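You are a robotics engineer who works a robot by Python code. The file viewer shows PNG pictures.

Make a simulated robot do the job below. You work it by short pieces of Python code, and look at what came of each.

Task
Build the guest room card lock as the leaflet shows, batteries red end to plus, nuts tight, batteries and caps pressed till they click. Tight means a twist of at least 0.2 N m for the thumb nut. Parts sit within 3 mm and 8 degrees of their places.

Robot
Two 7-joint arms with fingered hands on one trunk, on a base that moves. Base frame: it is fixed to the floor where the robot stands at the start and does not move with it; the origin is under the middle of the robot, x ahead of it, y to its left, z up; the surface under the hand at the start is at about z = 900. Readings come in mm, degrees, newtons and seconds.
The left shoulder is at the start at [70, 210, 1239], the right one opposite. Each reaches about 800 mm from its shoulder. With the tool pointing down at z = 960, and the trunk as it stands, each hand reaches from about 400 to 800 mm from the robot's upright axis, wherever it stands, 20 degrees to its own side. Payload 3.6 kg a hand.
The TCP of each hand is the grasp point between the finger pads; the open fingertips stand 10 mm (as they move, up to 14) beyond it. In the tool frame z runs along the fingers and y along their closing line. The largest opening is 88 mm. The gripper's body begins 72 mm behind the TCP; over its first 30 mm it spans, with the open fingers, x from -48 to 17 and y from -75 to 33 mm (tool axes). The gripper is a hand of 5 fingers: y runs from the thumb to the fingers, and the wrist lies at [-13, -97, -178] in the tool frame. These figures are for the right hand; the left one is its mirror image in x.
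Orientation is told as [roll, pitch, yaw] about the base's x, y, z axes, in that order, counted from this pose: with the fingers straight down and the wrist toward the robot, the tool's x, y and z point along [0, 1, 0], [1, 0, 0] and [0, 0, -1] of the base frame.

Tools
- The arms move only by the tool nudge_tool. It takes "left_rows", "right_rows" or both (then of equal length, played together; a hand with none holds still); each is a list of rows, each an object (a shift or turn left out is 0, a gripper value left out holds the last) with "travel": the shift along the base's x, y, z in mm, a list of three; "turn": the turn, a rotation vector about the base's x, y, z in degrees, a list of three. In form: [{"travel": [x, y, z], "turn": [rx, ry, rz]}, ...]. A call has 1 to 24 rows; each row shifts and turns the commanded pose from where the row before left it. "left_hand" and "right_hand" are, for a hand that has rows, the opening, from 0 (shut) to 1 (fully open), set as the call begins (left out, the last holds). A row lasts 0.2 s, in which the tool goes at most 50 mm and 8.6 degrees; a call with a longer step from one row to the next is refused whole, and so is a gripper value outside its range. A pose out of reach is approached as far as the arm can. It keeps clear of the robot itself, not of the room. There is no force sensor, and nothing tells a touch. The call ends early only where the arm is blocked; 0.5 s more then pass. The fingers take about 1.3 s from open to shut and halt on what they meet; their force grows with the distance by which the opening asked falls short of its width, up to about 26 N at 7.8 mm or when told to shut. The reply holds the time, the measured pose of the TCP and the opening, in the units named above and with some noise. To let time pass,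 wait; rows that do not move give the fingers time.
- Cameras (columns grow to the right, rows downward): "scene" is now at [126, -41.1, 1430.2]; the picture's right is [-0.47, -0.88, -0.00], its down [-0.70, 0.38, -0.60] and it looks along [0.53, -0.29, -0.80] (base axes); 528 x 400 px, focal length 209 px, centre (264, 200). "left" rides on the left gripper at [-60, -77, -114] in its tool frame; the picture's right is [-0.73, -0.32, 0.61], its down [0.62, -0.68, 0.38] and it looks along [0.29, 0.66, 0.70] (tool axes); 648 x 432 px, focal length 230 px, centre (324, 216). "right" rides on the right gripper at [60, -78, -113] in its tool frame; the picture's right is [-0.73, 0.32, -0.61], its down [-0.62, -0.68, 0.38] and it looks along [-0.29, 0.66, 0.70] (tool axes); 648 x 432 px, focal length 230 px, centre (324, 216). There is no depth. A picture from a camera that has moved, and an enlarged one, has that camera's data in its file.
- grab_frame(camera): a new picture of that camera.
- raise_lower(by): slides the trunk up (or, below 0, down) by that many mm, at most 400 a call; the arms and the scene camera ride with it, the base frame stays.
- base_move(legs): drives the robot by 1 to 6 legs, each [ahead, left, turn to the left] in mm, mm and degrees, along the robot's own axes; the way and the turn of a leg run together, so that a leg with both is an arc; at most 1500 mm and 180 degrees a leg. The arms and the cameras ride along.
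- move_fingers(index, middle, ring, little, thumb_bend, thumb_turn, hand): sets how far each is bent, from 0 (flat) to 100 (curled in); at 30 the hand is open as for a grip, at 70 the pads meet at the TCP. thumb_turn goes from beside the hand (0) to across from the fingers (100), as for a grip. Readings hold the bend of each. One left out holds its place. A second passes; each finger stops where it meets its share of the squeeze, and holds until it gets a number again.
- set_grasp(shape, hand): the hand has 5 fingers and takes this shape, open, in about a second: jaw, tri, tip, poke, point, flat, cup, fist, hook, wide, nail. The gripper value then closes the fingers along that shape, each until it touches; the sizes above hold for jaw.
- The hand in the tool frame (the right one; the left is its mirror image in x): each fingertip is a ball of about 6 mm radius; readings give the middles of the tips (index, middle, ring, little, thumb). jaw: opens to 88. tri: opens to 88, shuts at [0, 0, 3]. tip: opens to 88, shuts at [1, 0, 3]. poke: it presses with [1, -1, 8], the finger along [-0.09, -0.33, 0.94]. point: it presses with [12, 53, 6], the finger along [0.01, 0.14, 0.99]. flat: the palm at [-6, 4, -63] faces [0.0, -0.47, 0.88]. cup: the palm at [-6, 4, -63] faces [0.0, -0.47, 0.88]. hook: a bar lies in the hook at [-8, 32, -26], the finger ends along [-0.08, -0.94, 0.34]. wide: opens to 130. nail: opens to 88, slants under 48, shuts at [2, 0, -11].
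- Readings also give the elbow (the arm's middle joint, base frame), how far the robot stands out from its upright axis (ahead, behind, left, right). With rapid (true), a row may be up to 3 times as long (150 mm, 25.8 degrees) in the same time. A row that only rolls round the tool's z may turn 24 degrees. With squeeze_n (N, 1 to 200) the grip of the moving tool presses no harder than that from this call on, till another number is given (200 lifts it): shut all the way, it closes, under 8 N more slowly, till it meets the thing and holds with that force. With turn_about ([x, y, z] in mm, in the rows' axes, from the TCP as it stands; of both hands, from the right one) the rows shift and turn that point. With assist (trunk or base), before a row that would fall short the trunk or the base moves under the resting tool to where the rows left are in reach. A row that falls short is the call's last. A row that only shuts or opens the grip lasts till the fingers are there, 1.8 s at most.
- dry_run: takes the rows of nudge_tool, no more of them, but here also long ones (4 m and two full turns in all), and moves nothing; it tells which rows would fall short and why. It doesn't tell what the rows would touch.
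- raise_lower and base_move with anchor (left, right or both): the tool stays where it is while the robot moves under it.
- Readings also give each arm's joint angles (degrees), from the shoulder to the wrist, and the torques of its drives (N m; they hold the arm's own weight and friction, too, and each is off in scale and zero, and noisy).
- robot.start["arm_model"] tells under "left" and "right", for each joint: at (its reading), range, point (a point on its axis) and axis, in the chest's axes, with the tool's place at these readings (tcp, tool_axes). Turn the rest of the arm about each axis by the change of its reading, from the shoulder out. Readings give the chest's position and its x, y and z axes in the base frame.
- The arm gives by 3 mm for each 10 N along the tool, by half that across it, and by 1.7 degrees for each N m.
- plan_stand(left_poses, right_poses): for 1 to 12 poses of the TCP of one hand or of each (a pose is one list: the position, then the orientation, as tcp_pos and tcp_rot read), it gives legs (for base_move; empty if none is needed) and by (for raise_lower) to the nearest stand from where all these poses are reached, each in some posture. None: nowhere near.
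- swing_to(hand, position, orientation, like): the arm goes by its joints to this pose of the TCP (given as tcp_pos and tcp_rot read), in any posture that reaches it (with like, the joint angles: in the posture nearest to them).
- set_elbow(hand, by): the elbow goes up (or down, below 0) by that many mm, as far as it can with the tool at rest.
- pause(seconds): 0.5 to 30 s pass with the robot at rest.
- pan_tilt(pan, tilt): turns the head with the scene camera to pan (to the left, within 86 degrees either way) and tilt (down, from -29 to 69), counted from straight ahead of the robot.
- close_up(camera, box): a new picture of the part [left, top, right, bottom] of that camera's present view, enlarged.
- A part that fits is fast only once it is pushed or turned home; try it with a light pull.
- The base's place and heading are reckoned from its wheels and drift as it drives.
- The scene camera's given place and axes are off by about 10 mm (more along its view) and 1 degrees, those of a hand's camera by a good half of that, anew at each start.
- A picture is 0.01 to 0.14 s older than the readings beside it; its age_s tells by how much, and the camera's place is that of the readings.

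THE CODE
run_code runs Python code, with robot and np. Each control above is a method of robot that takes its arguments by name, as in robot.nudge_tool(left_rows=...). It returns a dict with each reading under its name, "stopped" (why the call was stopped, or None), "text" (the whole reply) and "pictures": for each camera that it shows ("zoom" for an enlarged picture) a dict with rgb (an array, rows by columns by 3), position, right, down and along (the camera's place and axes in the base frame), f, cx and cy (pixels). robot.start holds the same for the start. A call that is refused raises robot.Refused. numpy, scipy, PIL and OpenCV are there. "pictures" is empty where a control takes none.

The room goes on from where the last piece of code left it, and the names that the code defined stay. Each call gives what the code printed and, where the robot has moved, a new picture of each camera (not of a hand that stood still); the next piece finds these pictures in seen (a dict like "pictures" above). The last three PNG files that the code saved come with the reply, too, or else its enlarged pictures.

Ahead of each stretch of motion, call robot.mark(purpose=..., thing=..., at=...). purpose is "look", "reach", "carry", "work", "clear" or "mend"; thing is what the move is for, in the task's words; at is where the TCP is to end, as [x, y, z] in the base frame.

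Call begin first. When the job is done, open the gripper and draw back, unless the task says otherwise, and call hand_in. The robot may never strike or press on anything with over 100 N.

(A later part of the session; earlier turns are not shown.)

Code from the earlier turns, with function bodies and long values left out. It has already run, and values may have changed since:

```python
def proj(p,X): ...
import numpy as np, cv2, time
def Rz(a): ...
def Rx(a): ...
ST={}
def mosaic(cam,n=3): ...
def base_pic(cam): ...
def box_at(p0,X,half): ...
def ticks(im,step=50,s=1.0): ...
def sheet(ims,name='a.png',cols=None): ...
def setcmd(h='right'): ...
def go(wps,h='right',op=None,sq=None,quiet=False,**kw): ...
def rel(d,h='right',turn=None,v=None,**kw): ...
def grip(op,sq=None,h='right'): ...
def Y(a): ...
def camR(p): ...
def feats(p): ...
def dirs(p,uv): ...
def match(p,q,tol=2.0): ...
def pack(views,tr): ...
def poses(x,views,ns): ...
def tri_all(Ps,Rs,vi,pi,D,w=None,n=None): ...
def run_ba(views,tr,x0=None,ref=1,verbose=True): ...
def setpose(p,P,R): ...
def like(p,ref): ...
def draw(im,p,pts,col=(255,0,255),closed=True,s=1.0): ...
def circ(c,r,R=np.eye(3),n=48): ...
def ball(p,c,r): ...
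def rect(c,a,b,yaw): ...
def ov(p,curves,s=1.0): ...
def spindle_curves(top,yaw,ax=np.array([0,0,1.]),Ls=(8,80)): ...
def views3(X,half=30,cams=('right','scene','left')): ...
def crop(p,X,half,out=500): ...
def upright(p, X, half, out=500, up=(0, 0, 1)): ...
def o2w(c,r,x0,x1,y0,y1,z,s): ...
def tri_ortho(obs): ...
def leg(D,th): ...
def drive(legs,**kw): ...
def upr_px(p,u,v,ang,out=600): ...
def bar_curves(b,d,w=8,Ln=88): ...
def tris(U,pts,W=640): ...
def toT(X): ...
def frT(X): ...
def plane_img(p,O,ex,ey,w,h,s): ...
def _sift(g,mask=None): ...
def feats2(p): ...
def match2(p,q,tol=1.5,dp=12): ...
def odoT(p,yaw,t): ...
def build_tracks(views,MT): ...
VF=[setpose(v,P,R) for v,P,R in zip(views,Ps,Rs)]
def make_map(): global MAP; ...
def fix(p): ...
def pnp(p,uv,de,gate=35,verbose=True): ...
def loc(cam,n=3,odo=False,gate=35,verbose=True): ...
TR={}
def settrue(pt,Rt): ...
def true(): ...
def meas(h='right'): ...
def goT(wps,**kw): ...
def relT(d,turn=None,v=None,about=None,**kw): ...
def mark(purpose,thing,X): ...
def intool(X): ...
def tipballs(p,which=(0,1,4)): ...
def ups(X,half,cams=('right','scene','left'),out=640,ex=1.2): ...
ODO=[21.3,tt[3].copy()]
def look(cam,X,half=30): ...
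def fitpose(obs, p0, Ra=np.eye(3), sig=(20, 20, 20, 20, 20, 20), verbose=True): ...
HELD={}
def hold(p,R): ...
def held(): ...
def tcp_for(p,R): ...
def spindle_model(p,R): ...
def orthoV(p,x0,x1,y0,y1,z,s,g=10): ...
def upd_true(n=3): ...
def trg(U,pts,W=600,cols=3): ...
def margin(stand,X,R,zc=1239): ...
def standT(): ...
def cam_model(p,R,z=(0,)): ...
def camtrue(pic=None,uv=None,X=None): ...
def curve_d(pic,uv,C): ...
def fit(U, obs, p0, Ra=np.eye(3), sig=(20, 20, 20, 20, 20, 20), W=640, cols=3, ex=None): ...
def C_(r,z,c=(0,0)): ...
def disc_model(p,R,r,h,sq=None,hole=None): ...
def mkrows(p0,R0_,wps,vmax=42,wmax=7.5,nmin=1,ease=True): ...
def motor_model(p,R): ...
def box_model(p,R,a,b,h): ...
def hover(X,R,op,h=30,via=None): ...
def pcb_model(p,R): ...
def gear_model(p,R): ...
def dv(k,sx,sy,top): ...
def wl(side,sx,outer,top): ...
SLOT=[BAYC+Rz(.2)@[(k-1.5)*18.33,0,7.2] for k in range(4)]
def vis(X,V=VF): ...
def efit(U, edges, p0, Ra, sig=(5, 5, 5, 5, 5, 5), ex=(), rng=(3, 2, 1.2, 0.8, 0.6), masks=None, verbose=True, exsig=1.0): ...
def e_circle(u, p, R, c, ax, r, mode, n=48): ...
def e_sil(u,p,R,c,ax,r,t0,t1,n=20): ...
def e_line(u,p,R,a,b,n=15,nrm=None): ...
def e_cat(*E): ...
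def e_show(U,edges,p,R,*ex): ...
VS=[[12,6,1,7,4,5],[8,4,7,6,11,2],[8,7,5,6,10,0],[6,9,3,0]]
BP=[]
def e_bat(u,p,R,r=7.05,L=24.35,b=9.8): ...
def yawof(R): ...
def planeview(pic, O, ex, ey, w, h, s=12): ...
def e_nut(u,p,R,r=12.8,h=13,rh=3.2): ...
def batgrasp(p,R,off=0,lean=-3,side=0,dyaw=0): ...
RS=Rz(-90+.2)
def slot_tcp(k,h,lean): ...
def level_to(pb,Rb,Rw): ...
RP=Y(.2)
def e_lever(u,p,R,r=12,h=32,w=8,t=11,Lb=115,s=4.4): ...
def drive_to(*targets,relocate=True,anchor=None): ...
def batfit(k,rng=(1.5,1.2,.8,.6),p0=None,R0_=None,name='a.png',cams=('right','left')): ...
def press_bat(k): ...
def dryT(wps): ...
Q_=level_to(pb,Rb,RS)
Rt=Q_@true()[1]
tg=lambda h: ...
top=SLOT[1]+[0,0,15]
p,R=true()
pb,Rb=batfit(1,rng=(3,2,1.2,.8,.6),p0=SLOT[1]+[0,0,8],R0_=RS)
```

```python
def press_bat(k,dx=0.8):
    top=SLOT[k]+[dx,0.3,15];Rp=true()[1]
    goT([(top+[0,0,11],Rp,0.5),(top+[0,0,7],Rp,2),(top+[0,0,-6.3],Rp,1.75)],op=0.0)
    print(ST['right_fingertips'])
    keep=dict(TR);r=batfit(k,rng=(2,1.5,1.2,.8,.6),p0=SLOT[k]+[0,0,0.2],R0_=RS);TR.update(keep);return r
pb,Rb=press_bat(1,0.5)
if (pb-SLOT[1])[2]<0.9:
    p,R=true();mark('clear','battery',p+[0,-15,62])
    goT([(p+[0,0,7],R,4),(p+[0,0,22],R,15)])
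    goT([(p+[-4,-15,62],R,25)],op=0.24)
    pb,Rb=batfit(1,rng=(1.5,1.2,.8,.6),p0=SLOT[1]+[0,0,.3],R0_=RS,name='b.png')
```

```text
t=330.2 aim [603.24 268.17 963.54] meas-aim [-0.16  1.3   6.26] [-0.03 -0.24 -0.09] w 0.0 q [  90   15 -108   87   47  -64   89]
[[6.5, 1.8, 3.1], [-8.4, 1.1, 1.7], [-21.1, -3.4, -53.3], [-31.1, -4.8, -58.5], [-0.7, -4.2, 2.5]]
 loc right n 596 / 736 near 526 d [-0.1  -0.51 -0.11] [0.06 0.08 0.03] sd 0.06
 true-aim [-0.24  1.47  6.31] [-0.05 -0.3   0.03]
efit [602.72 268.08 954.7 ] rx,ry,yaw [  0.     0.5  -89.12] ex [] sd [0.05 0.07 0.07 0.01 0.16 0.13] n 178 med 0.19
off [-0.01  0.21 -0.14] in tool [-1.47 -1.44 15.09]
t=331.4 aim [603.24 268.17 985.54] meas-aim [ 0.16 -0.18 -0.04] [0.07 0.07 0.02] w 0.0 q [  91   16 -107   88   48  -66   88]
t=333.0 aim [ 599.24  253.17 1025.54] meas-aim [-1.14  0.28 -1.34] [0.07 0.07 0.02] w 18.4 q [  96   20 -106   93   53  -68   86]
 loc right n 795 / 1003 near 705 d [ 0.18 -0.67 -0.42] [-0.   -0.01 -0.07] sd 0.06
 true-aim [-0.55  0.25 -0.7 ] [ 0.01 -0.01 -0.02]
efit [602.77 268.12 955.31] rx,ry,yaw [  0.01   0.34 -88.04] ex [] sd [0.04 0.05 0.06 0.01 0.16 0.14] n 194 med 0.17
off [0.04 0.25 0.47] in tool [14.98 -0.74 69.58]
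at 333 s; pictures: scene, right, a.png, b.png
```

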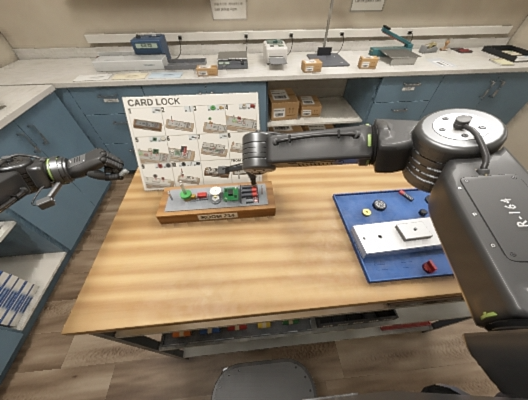

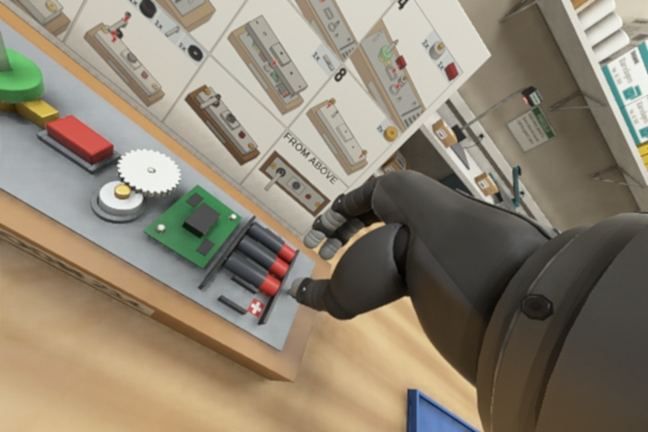

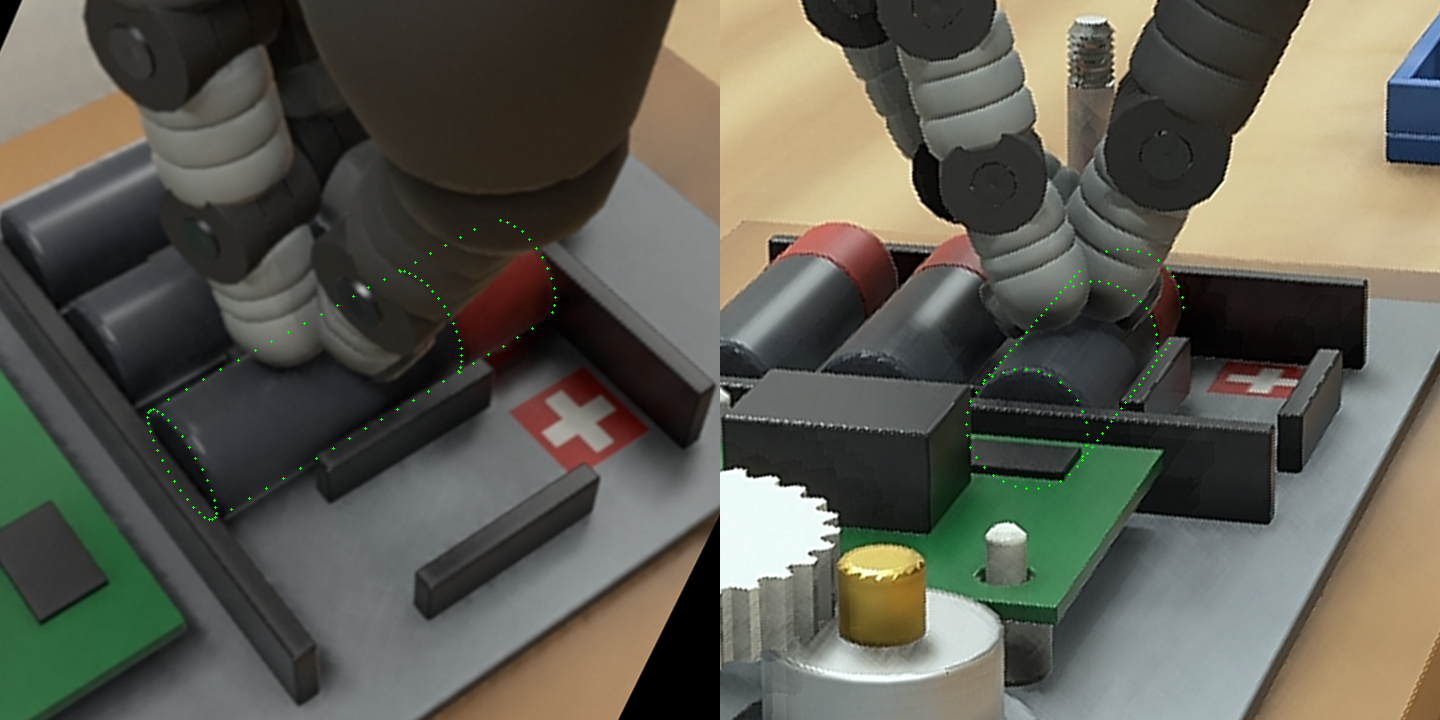

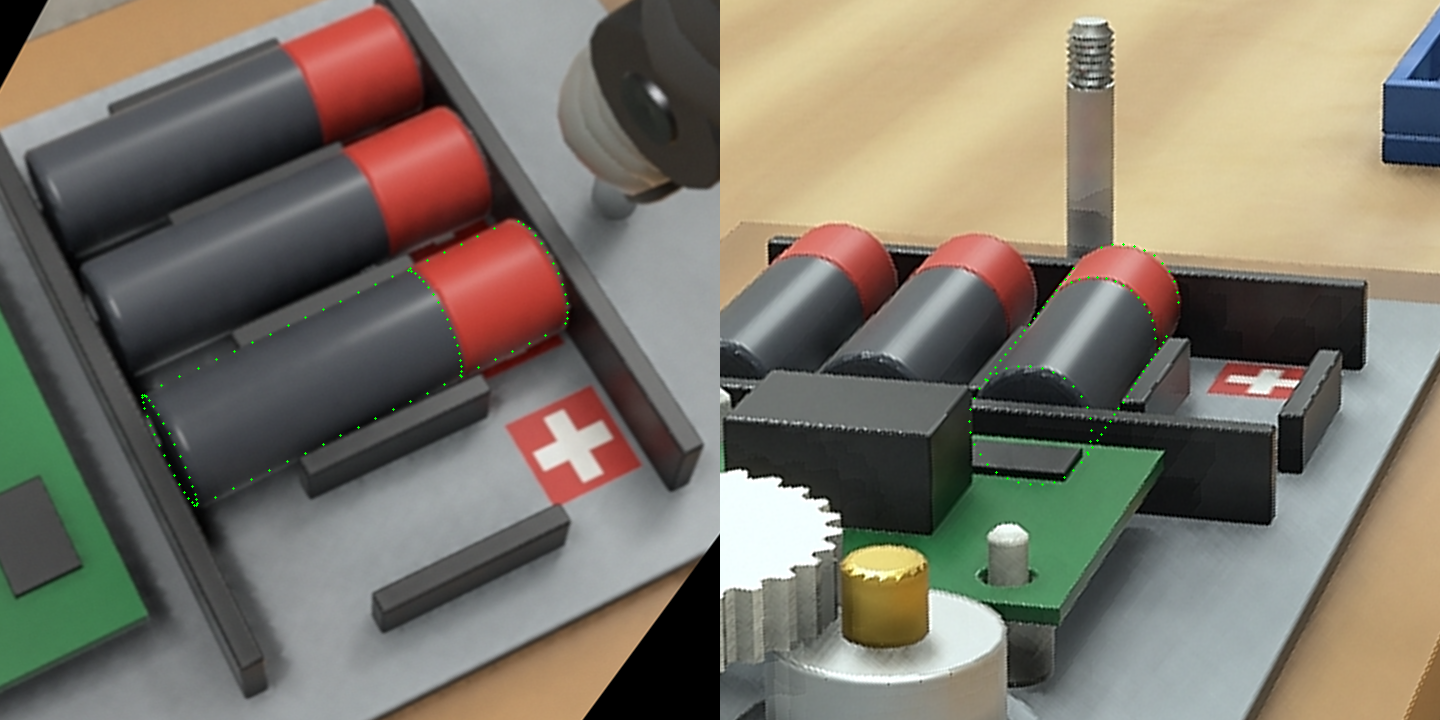

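```python
print(ODO,[np.round(v['position']) for v in VF])
def foot(st,h=0):
    return np.array([[a,b,h] for a,b in((250,260),(250,-260),(-270,-260),(-270,260))])@Rz(st[2]).T+[st[0],st[1],0]
def safe(v,P):
    P=np.concatenate([np.linspace(P[i],P[(i+1)%len(P)],30) for i in range(len(P))]);d=(P-v['position'])@v['along'];return P[d>50]
ims=[]
for i in (0,3,2,5,7,8):
    v=VF[i];im=ticks(v['rgb']);P=safe(v,foot((6,-150,0)))
    for a,b in proj(v,P) if len(P) else []:
        if abs(a)<1e4 and abs(b)<1e4: cv2.circle(im,(int(a),int(b)),8,(255,0,0),-1)
    ims.append(cv2.resize(im,(640,int(640*im.shape[0]/im.shape[1])),interpolation=cv2.INTER_AREA))
sheet(ims,'a.png',3)
res_=[]
for x in (6,):
 for y in (-200,-150,-100,-50):
  for dz in (-60,0,50):
    for dyw in (0,-8):
      for ln in (0,6,12):
        Gx,Rx_=batgrasp(*BP[1],lean=ln,dyaw=dyw)
        m=margin((x,y,0),Gx,Rx_,1242+dz);res_.append((m[0],x,y,dz,dyw,ln,m[1]))
res_.sort(key=lambda t:-t[0])
for r in res_[:40]: print(r)
```

```text
[np.float64(19.720996887425994), array([-35.32, -59.02,   0.  ])] [array([ 112.,  -39., 1437.]), array([ 294.,   51., 1259.]), array([ 337., -203., 1331.]), array([ 148.,   -5., 1445.]), array([ 337.,  -21., 1258.]), array([ 287., -273., 1331.]), array([ 490.,  205., 1098.]), array([ 442., -384., 1231.]), array([ 485., -338., 1162.]), array([ 150.,   -4., 1444.]), array([  90., -100., 1443.]), array([ 172.,  294., 1098.]), array([ 563.,  -86., 1182.]), array([ 754., -261., 1067.]), array([ 452.,    2., 1024.]), array([ 172.,  295., 1098.]), array([ 142.,  555., 1444.]), array([ 465.,  364., 1024.]), array([ 480.,  768., 1098.])]
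(19, 6, -200, 50, -8, 12, [81, 8, -120, 40, 137, -62, -93])
(19, 6, -150, 0, -8, 12, [92, 16, -128, 53, 145, -61, -94])
(18, 6, -200, 0, -8, 12, [88, 11, -120, 49, 137, -63, -88])
(18, 6, -150, 50, -8, 12, [82, 15, -120, 44, 137, -62, -96])
(18, 6, -100, 50, -8, 12, [85, 18, -128, 45, 145, -62, -103])
(17, 6, -100, 0, -8, 12, [92, 22, -128, 53, 144, -63, -98])
(16, 6, -200, -60, -8, 12, [99, 12, -128, 55, 147, -63, -87])
(16, 6, -200, 0, -8, 6, [87, 12, -120, 46, 144, -64, -94])
(16, 6, -200, 50, -8, 6, [80, 8, -120, 35, 145, -65, -99])
(16, 6, -150, -60, -8, 12, [99, 18, -128, 58, 146, -64, -91])
(16, 6, -50, 50, -8, 12, [84, 23, -128, 44, 146, -65, -108])
(15, 6, -200, 0, 0, 12, [90, 7, -128, 45, 147, -66, -99])
(15, 6, -200, 50, 0, 12, [82, 4, -128, 34, 147, -66, -104])
(15, 6, -150, 0, 0, 12, [91, 14, -128, 49, 145, -66, -102])
(15, 6, -150, 0, -8, 6, [87, 18, -120, 49, 144, -66, -97])
(15, 6, -150, 50, 0, 12, [84, 11, -128, 40, 146, -65, -107])
(15, 6, -150, 50, -8, 6, [80, 14, -120, 39, 145, -66, -103])
(15, 6, -50, 0, -8, 12, [92, 26, -128, 52, 144, -66, -103])
(14, 6, -200, -60, -8, 6, [94, 15, -120, 53, 145, -67, -89])
(14, 6, -100, -60, -8, 12, [100, 24, -128, 59, 144, -66, -95])
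(14, 6, -100, 50, 0, 12, [84, 16, -128, 41, 145, -67, -111])
(13, 6, -200, -60, 0, 12, [98, 10, -128, 51, 148, -68, -95])
(13, 6, -100, 0, 0, 12, [91, 20, -128, 50, 144, -68, -106])
(12, 6, -200, -60, -8, 0, [93, 15, -120, 49, 152, -69, -95])
(12, 6, -200, 0, -8, 0, [85, 12, -120, 41, 152, -67, -100])
(12, 6, -150, -60, 0, 12, [99, 16, -128, 55, 146, -69, -98])
(12, 6, -150, -60, -8, 6, [95, 21, -120, 55, 144, -68, -93])
(12, 6, -100, 0, -8, 6, [87, 23, -120, 49, 144, -68, -102])
(12, 6, -100, 50, -8, 6, [80, 19, -120, 39, 145, -68, -107])
(11, 6, -200, 50, -8, 0, [77, 6, -120, 28, 153, -70, -106])
(11, 6, -150, 0, -8, 0, [85, 18, -120, 43, 151, -70, -103])
(11, 6, -100, -60, 0, 12, [102, 20, -136, 56, 153, -69, -106])
(11, 6, -100, -60, -8, 6, [98, 24, -128, 55, 151, -69, -100])
(11, 6, -50, -60, -8, 12, [99, 29, -128, 58, 143, -69, -99])
(11, 6, -50, 0, 0, 12, [93, 22, -136, 49, 152, -69, -114])
(11, 6, -50, 50, 0, 12, [83, 21, -128, 39, 145, -69, -116])
(10, 6, -200, 0, 0, 6, [88, 7, -128, 39, 154, -70, -105])
(10, 6, -150, -60, -8, 0, [93, 21, -120, 51, 151, -71, -98])
(10, 6, -150, 0, 0, 6, [89, 14, -128, 43, 152, -71, -108])
(10, 6, -50, 0, -8, 6, [89, 26, -128, 46, 151, -71, -110])
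at 333 s; pictures: a.png
```

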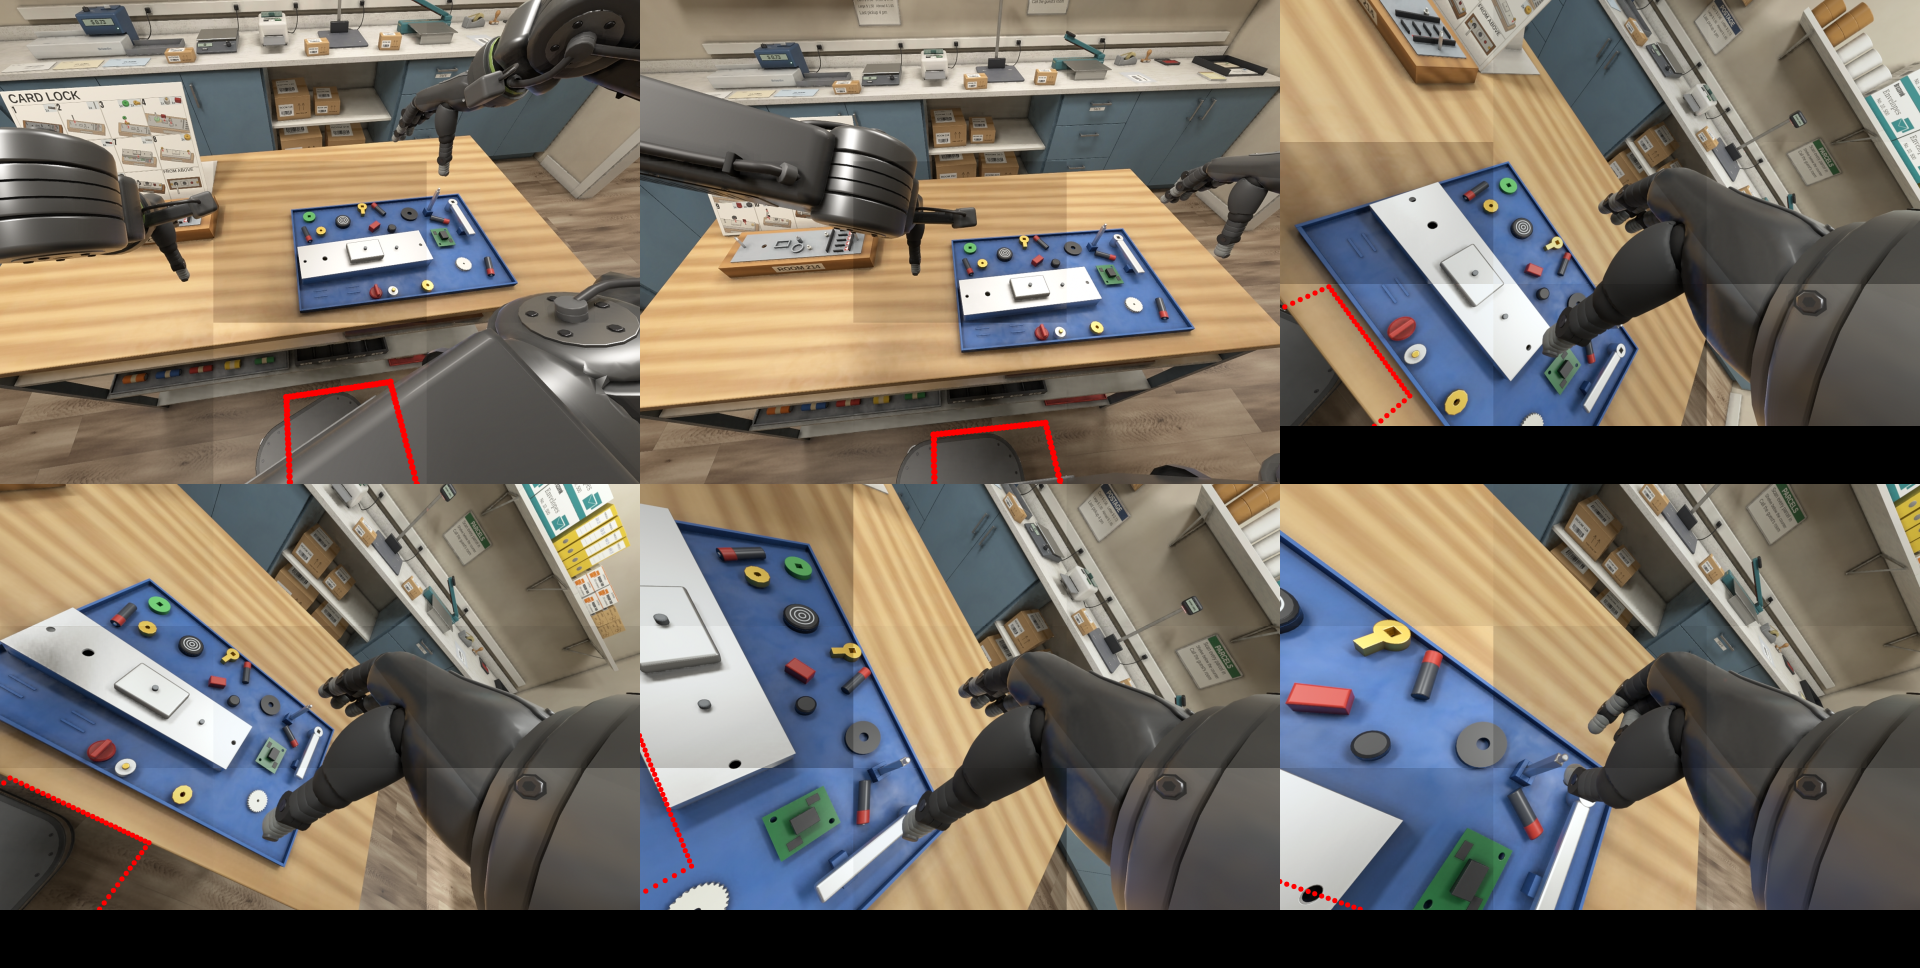

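```python
res_=[]
for x,hd in ((-10,6),(-22,12),(-33,18)):
 for y in (-280,-230,-180,-130):
      for ln in (0,5):
        Gx,Rx_=batgrasp(*BP[1],lean=ln,dyaw=-3)
        m=margin((x,y,hd),Gx,Rx_,1242);res_.append((m[0],x,y,hd,ln,m[1]))
for r in res_: print(r)
b=BP[1][0]
U=[upright(VF[i],b,50,480) for i in VS[1][:4]]
sheet([ov(u,[(np.array([[x,-220,916],[x,-320,916]]),c) for x,c in((615,(255,0,0)),(620,(0,255,0)),(625,(255,255,0)))]) for u in U],'c.png',4)
```

```text
(8, -10, -280, 6, 0, [82, 5, -120, 29, 153, -72, -101])
(12, -10, -280, 6, 5, [84, 6, -120, 34, 148, -69, -96])
(10, -10, -230, 6, 0, [84, 14, -120, 38, 152, -71, -103])
(13, -10, -230, 6, 5, [86, 14, -120, 42, 146, -67, -98])
(9, -10, -180, 6, 0, [85, 20, -120, 42, 151, -72, -106])
(12, -10, -180, 6, 5, [87, 21, -120, 47, 145, -68, -101])
(6, -10, -130, 6, 0, [85, 26, -120, 42, 151, -74, -110])
(11, -10, -130, 6, 5, [90, 25, -128, 48, 152, -69, -108])
(11, -22, -280, 12, 0, [82, 17, -112, 39, 145, -69, -97])
(15, -22, -280, 12, 5, [86, 16, -120, 42, 147, -65, -95])
(12, -22, -230, 12, 0, [86, 24, -120, 45, 151, -68, -102])
(16, -22, -230, 12, 5, [87, 24, -120, 49, 145, -65, -97])
(11, -22, -180, 12, 0, [86, 30, -120, 47, 150, -70, -105])
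(14, -22, -180, 12, 5, [88, 30, -120, 52, 144, -66, -100])
(8, -22, -130, 12, 0, [86, 35, -120, 47, 150, -73, -109])
(13, -22, -130, 12, 5, [91, 34, -128, 52, 151, -67, -107])
(14, -33, -280, 18, 0, [83, 27, -112, 46, 144, -66, -96])
(18, -33, -280, 18, 5, [87, 26, -120, 49, 145, -63, -93])
(13, -33, -230, 18, 0, [87, 33, -120, 50, 150, -66, -101])
(17, -33, -230, 18, 5, [88, 33, -120, 54, 144, -63, -96])
(12, -33, -180, 18, 0, [87, 39, -120, 52, 150, -68, -105])
(15, -33, -180, 18, 5, [89, 40, -120, 56, 143, -65, -100])
(9, -33, -130, 18, 0, [87, 44, -120, 51, 149, -71, -109])
(14, -33, -130, 18, 5, [92, 43, -128, 56, 149, -66, -107])
at 333 s; pictures: c.png
```

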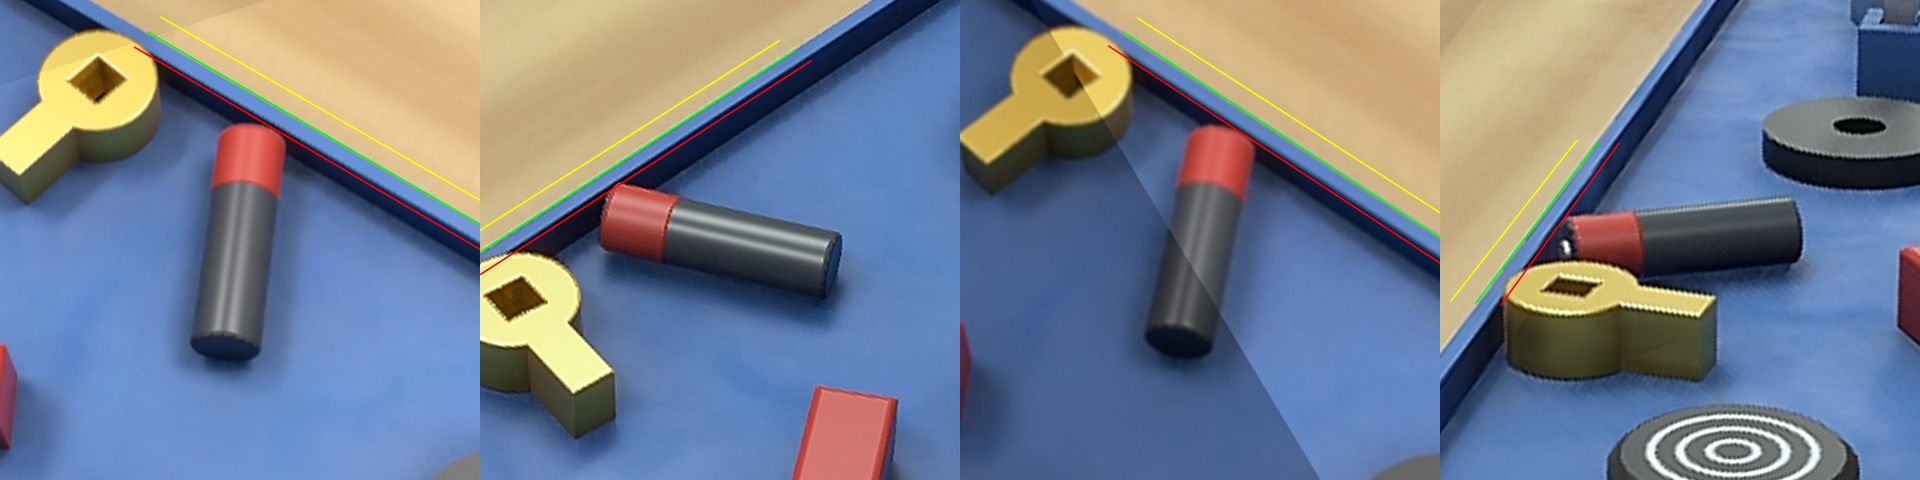

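```python
G,RG=batgrasp(*BP[1],lean=5,dyaw=-5);G=G+[0,0,1.9];print(G)
mark('reach','battery',G)
drive_to((6,-145,0))
VIA=[(np.array([592,-235,995.]),Y(80)@Rx(4),42)]
dryT(VIA+[(G+[0,0,48],RG),(G,RG)])
```

```text
[ 589.1  -265.72  919.07]
 loc scene n 707 / 899 near 8 d [-1.25 11.6  -0.21] [ 0.02 -0.   -0.17] sd 0.13
stand [   4.65 -140.02   -0.05] t 336.3 tcp [ 600.94 -150.84 1024.8 ] left [ 604.31  180.38 1068.9 ]
every row is in reach
right fingertips at the last pose, as now bent (base frame): [[507.0, -400.0, 915.0], [521.0, -399.0, 915.0], [536.0, -416.0, 966.0], [546.0, -416.0, 971.0], [516.0, -432.0, 917.0]]
at 336 s; pictures: scene, right, left, 2001_zoom.png, 2002_zoom.png, 2003_zoom.png
```

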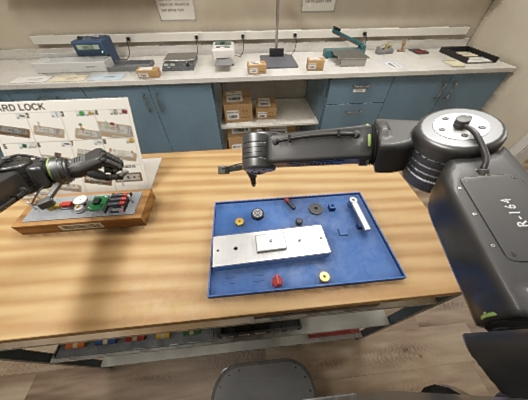

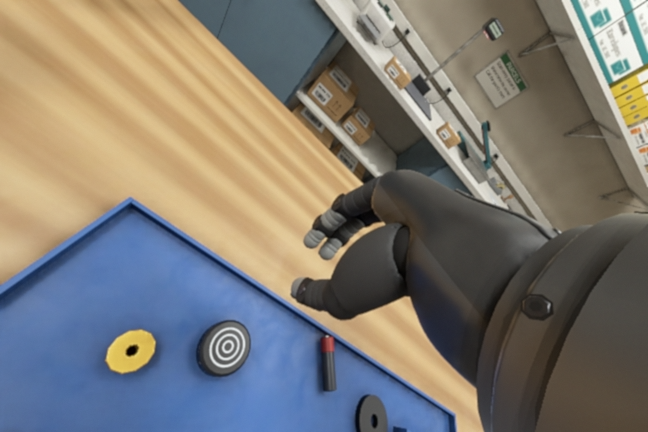

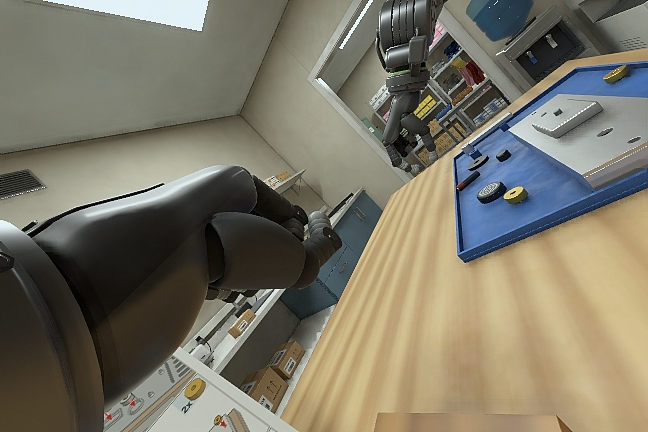

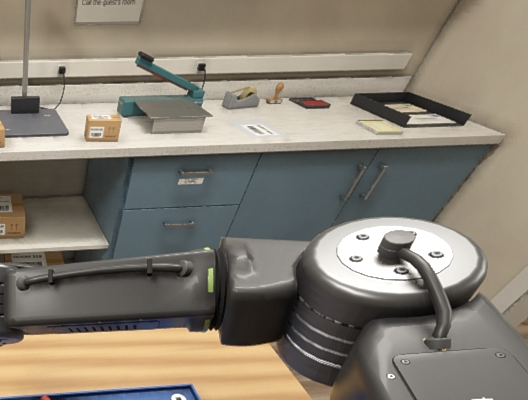

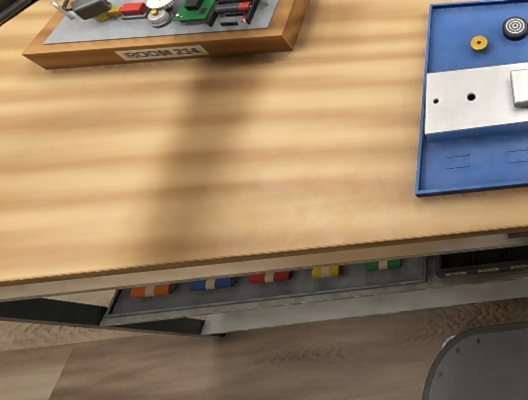

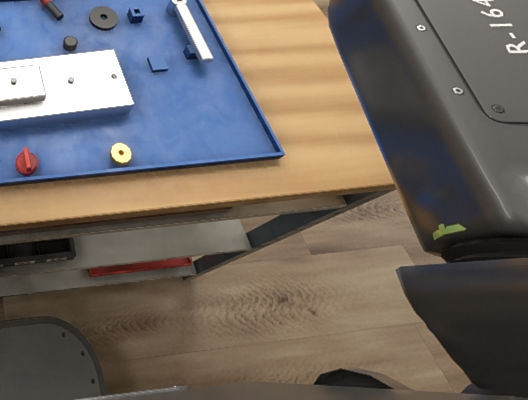

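```python
V2=[loc('scene',6),loc('left',6)]
V2.append(fix(mosaic('right',4)))
hover(G,RG,None,h=25,via=VIA)
camtrue()
U=ups(BP[1][0],42,cams=('right','scene','left'),out=640)
pb,Rb=efit(U[:1],e_bat,BP[1][0],BP[1][1],sig=(4,4,.05,.01,.01,1),rng=(4,3,2,1.2,.8))
sheet(e_show(U,e_bat,pb,Rb),'a.png',3)
```

```text
loc scene n 910 / 1290 near 7 d [ 0.05  0.09 -0.22] [ 0.02 -0.01 -0.  ] sd 0.07
 loc left n 82 / 190 near 25 d [-0.5   0.52  1.45] [0.01 0.07 0.05] sd 0.2
t=340.2 aim [ 589.1  -265.72  944.07] meas-aim [-1.76 -1.05  1.53] [0.15 0.17 0.09] w 18.4 q [  83   24 -100   53  126  -75  -92]
 camtrue-aim [-2.23 -1.31  1.77] [0.21 0.17 0.1 ]
efit [ 589.49 -267.14  914.22] rx,ry,yaw [ 0.  -0.  26.3] ex [] sd [0.05 0.06 0.05 0.01 0.01 0.19] n 82 med 0.14
at 340 s; pictures: scene, right, a.png
```

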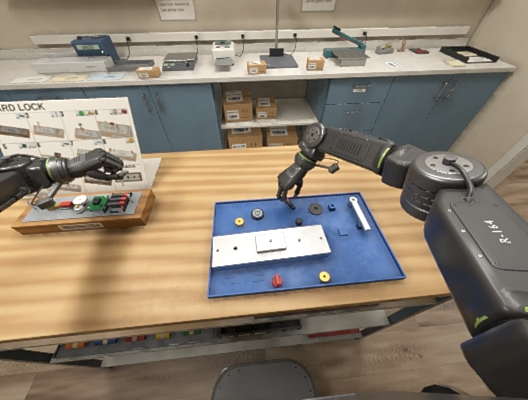

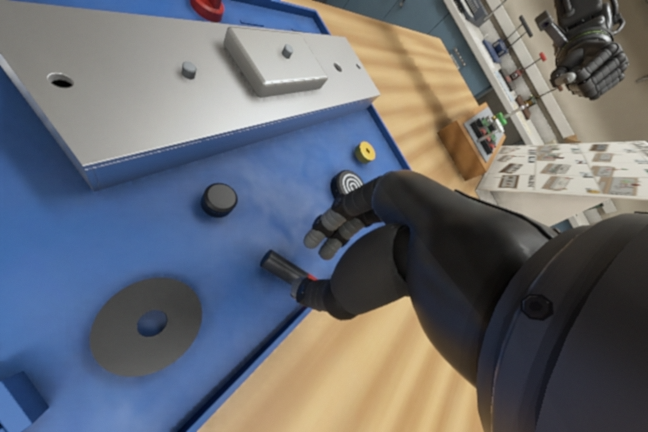

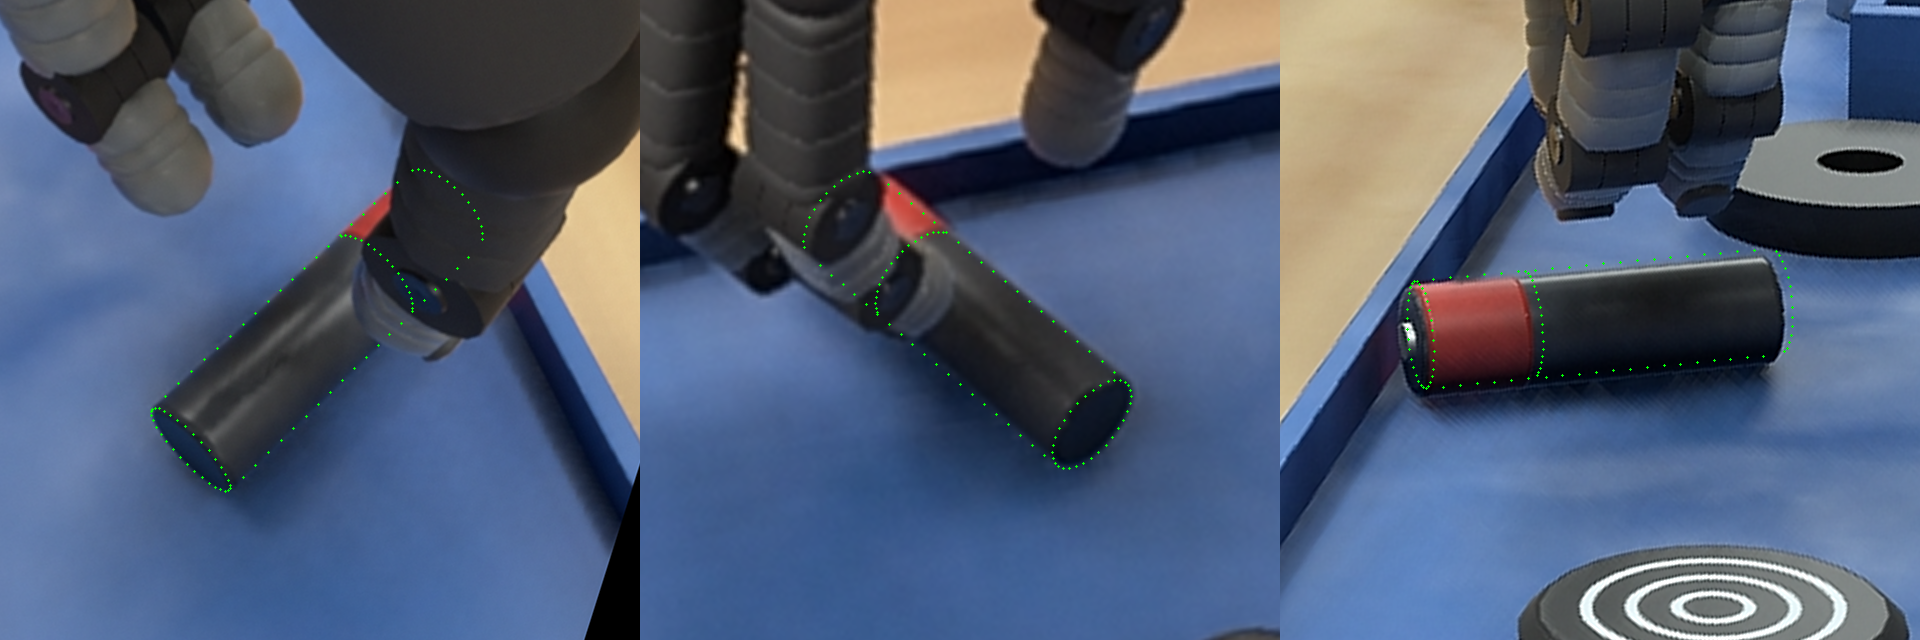

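```python
V2.append(fix(mosaic('right',5)))
T_=np.array(ST['right_fingertips']);mid=(T_[0,1]+T_[1,1])/4+T_[4,1]/2;print(mid,T_[[0,1,4]])
G,RG=batgrasp(pb,Rb,off=0.5,lean=4,dyaw=-3,side=mid+0.5);G=G+[-0.8,-0.3,1.5]
goT([(G+[0,0,14],RG,6),(G+[0,0,3],RG,4),(G+[0,0,0],RG,1.5)])
camtrue()
U=ups(pb,42,cams=('right','scene','left'),out=640)
pb,Rb=efit(U[:1],e_bat,pb,Rb,sig=(4,4,.05,.01,.01,1),rng=(2,1.2,.8))
print(intool(pb),ST['right_fingertips'])
sheet(e_show(U,e_bat,pb,Rb),'b.png',3)
```

```text
-0.125 [[  7.3  16.2   2.6]
 [ -6.5  16.1   2.8]
 [  0.3 -16.4   2.8]]
t=342.2 aim [ 588.12 -267.39  918.68] meas-aim [ 0.91  3.34 -1.88] [-0.37 -0.16  0.05] w 18.7 q [ 80  22 -99  47 125 -75 -96]
 camtrue-aim [ 1.59  0.83 -0.56] [-0.23 -0.15  0.07]
efit [ 590.32 -267.66  914.23] rx,ry,yaw [ 0.   -0.   26.23] ex [] sd [0.06 0.08 0.05 0.01 0.01 0.24] n 78 med 0.22
[-0.12 -0.96  3.97] [[7.3, 16.2, 2.6], [-6.5, 16.1, 2.8], [-20.8, -6.1, -47.1], [-30.8, -7.9, -51.5], [0.3, -16.4, 2.8]]
at 342 s; pictures: scene, right, b.png
```

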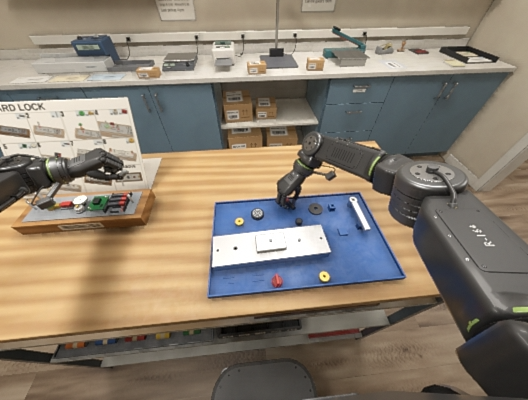

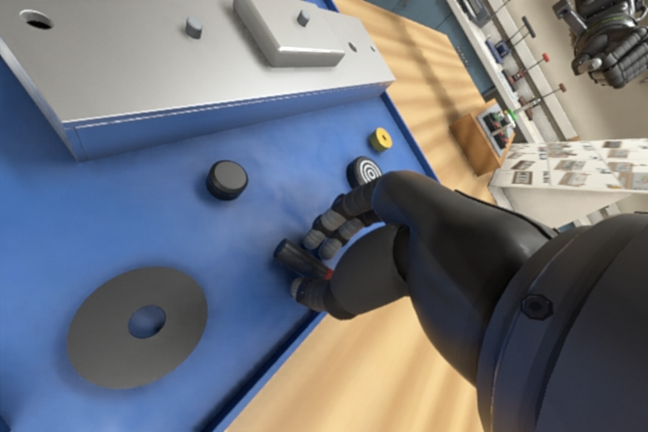

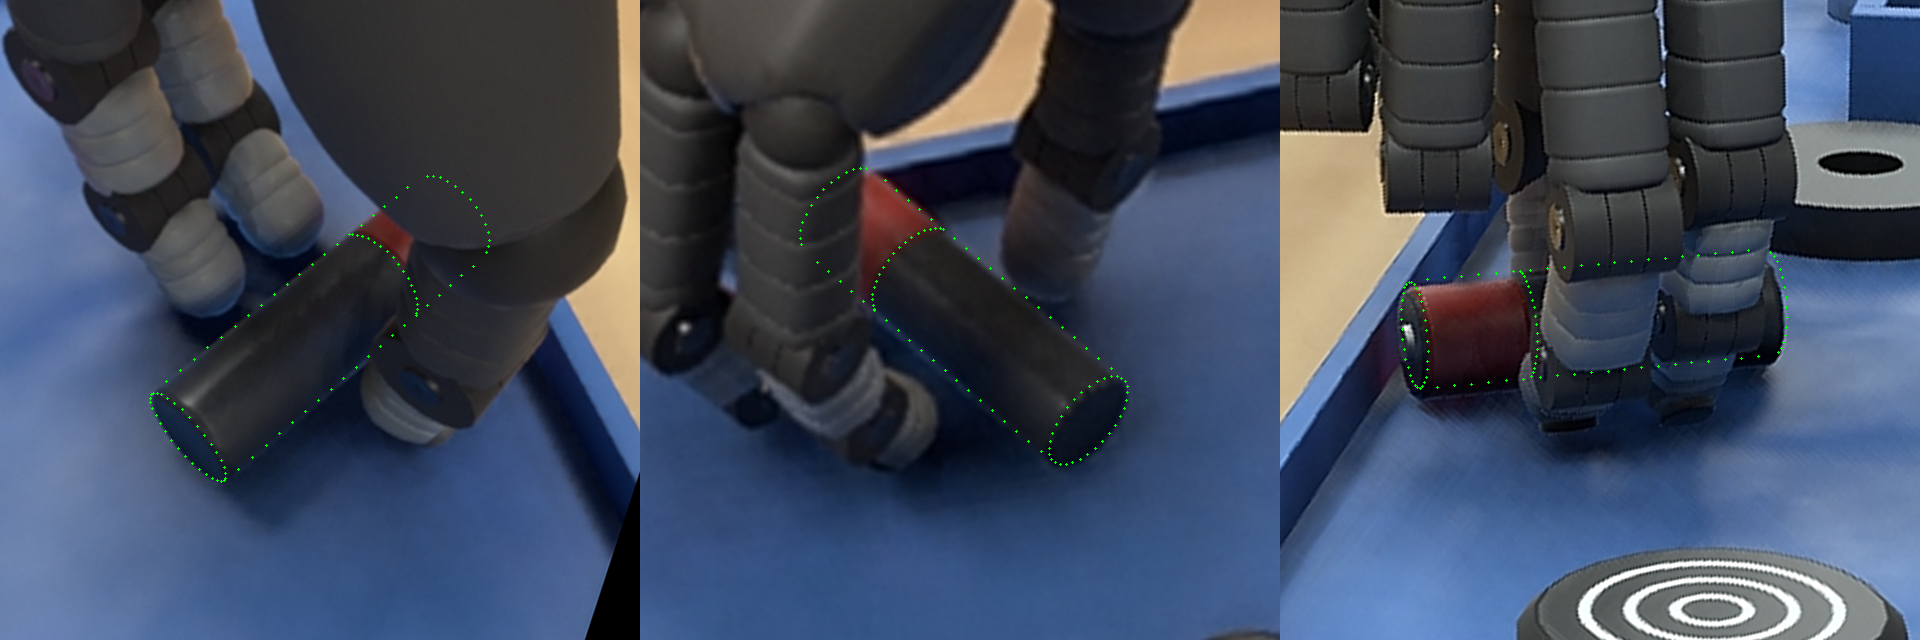

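```python
grip(0,7)
pt,Rt=true();pg=pt+Rt@[0,0,4.5];hold(pg,Rb@Rz(-3))
P_,R_=slot_tcp(0,0,-16);mark('carry','battery',P_+[0,0,8])
goT([(pt+[-1,0,8],Rt,4),(pt+[-3,0,30],Rt,11),(pt+[-5,5,70],Y(85)@Rx(2),35),(np.array([585,-245,1025.]),Y(0)@Rx(-12),40)],wmax=8.4)
drive_to((6,325,0))
goT([(P_+[0,-12,58],R_,25),(P_+[0,0,42],R_,20),(P_+[0,0,30],R_,12),(P_+[0,0,20],R_,5)],wmax=8.4)
pb,Rb=batfit(0,rng=(3,2,1.2,.8,.6))
```

```text
grip w 9.3 tips [[8.0, 12.9, 3.7], [-7.0, 13.6, 3.4], [-20.3, -6.0, -49.0], [-30.4, -7.3, -52.7], [0.1, -10.1, 3.5]] err [-0.97  2.35 -0.31]
t=348.3 aim [ 585. -245. 1025.] meas-aim [-0.82  0.88 -2.3 ] [-0.2 -0.1 -0.2] w 8.5 q [  98   37 -111  110   38  -66   92]
 loc scene n 916 / 1138 near 0 d [ -1.4  -14.33  -0.01] [-0.01 -0.   -0.13] sd 0.11
stand [  9.52 338.25  -0.78] t 351.2 tcp [ 586.63  223.7  1021.9 ] left [ 609.75  649.61 1068.6 ]
t=352.9 aim [583.16 268.2  979.17] meas-aim [ 0.14  0.13 -0.17] [ 0.19  0.1  -0.33] w 7.8 q [  90   29 -112  107   26  -69  101]
 loc right n 762 / 946 near 691 d [-0.18  0.53  1.44] [-0.01  0.06  0.02] sd 0.06
 true-aim [1.18 0.37 0.55] [ 0.23  0.06 -0.26]
efit [586.73 268.72 975.9 ] rx,ry,yaw [ 20.2   -0.97 -89.23] ex [] sd [0.05 0.06 0.05 0.01 0.15 0.14] n 160 med 0.16
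off [ 2.32  0.91 21.06] in tool [0.14 1.25 4.32]
at 353 s; pictures: scene, right, left, a.png
```

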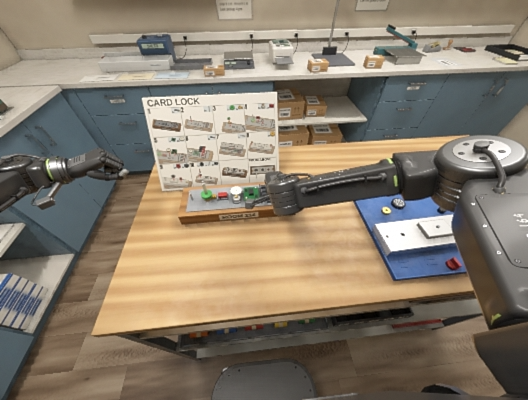

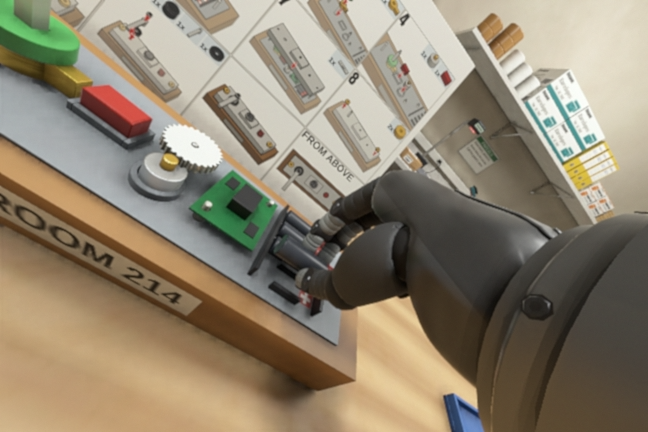

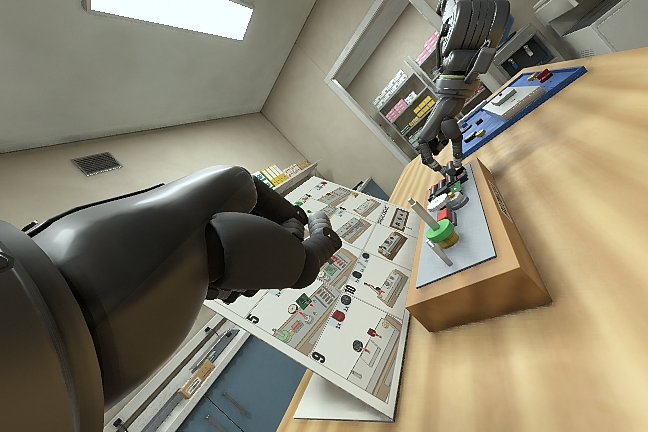

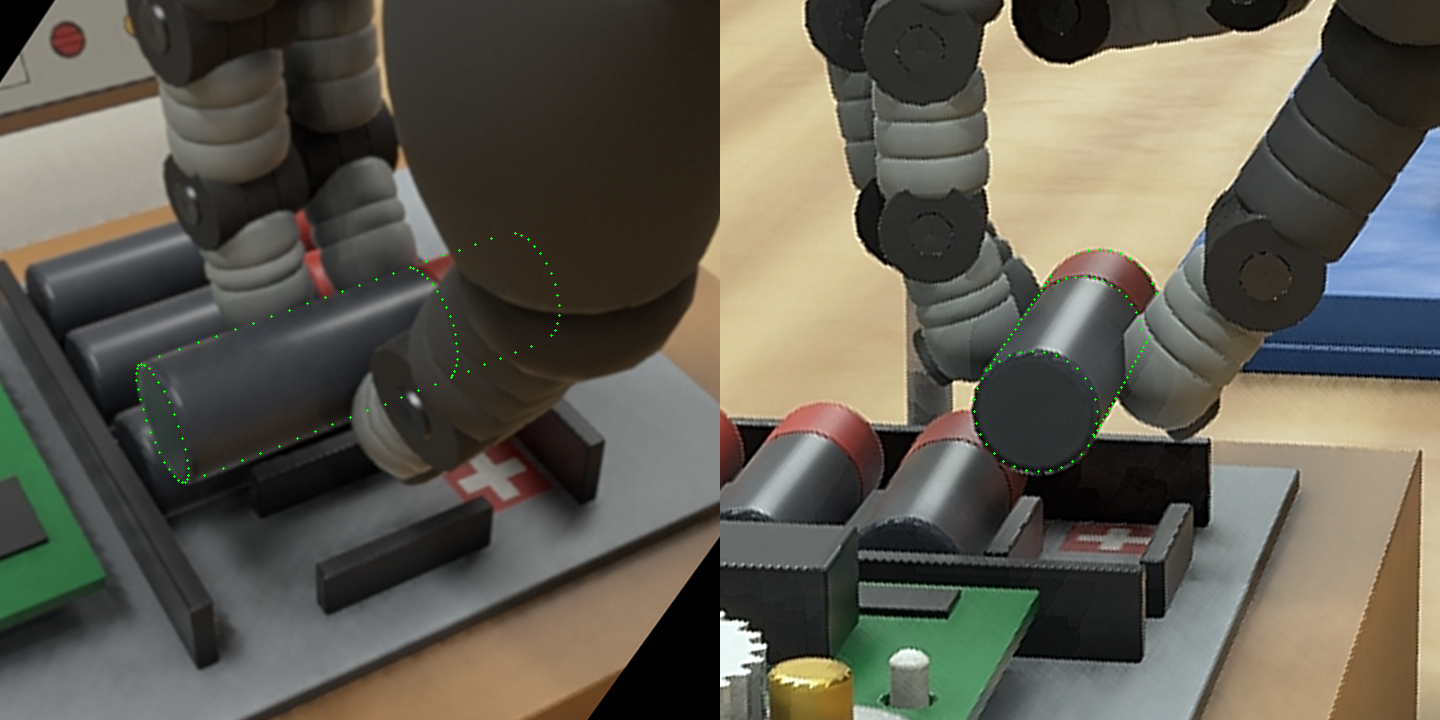

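```python
hold(pb,Rb)
Q_=level_to(pb,Rb,RS);Rt=Q_@true()[1]
tg=lambda h:SLOT[0]+[0,0.35,h]-Rt@HELD['p']
goT([(tg(14),Rt,2.1),(tg(7.0),Rt,1.8)])
pb,Rb=batfit(0)
```

```text
t=354.9 aim [582.02 267.96 965.65] meas-aim [-0.84 -1.12 -0.15] [0.05 0.02 0.2 ] w 8.0 q [  88   30 -112  107   24  -68  103]
 loc right n 761 / 910 near 692 d [0.64 0.07 0.75] [-0.   -0.08 -0.01] sd 0.06
 true-aim [-1.26 -0.2  -0.05] [-0.01 -0.03  0.11]
efit [583.22 267.99 961.95] rx,ry,yaw [ 20.24  -0.3  -89.55] ex [] sd [0.05 0.06 0.05 0.01 0.14 0.13] n 156 med 0.15
off [-1.19  0.19  7.11] in tool [0.18 1.36 4.18]
at 355 s; pictures: scene, right, a.png
```

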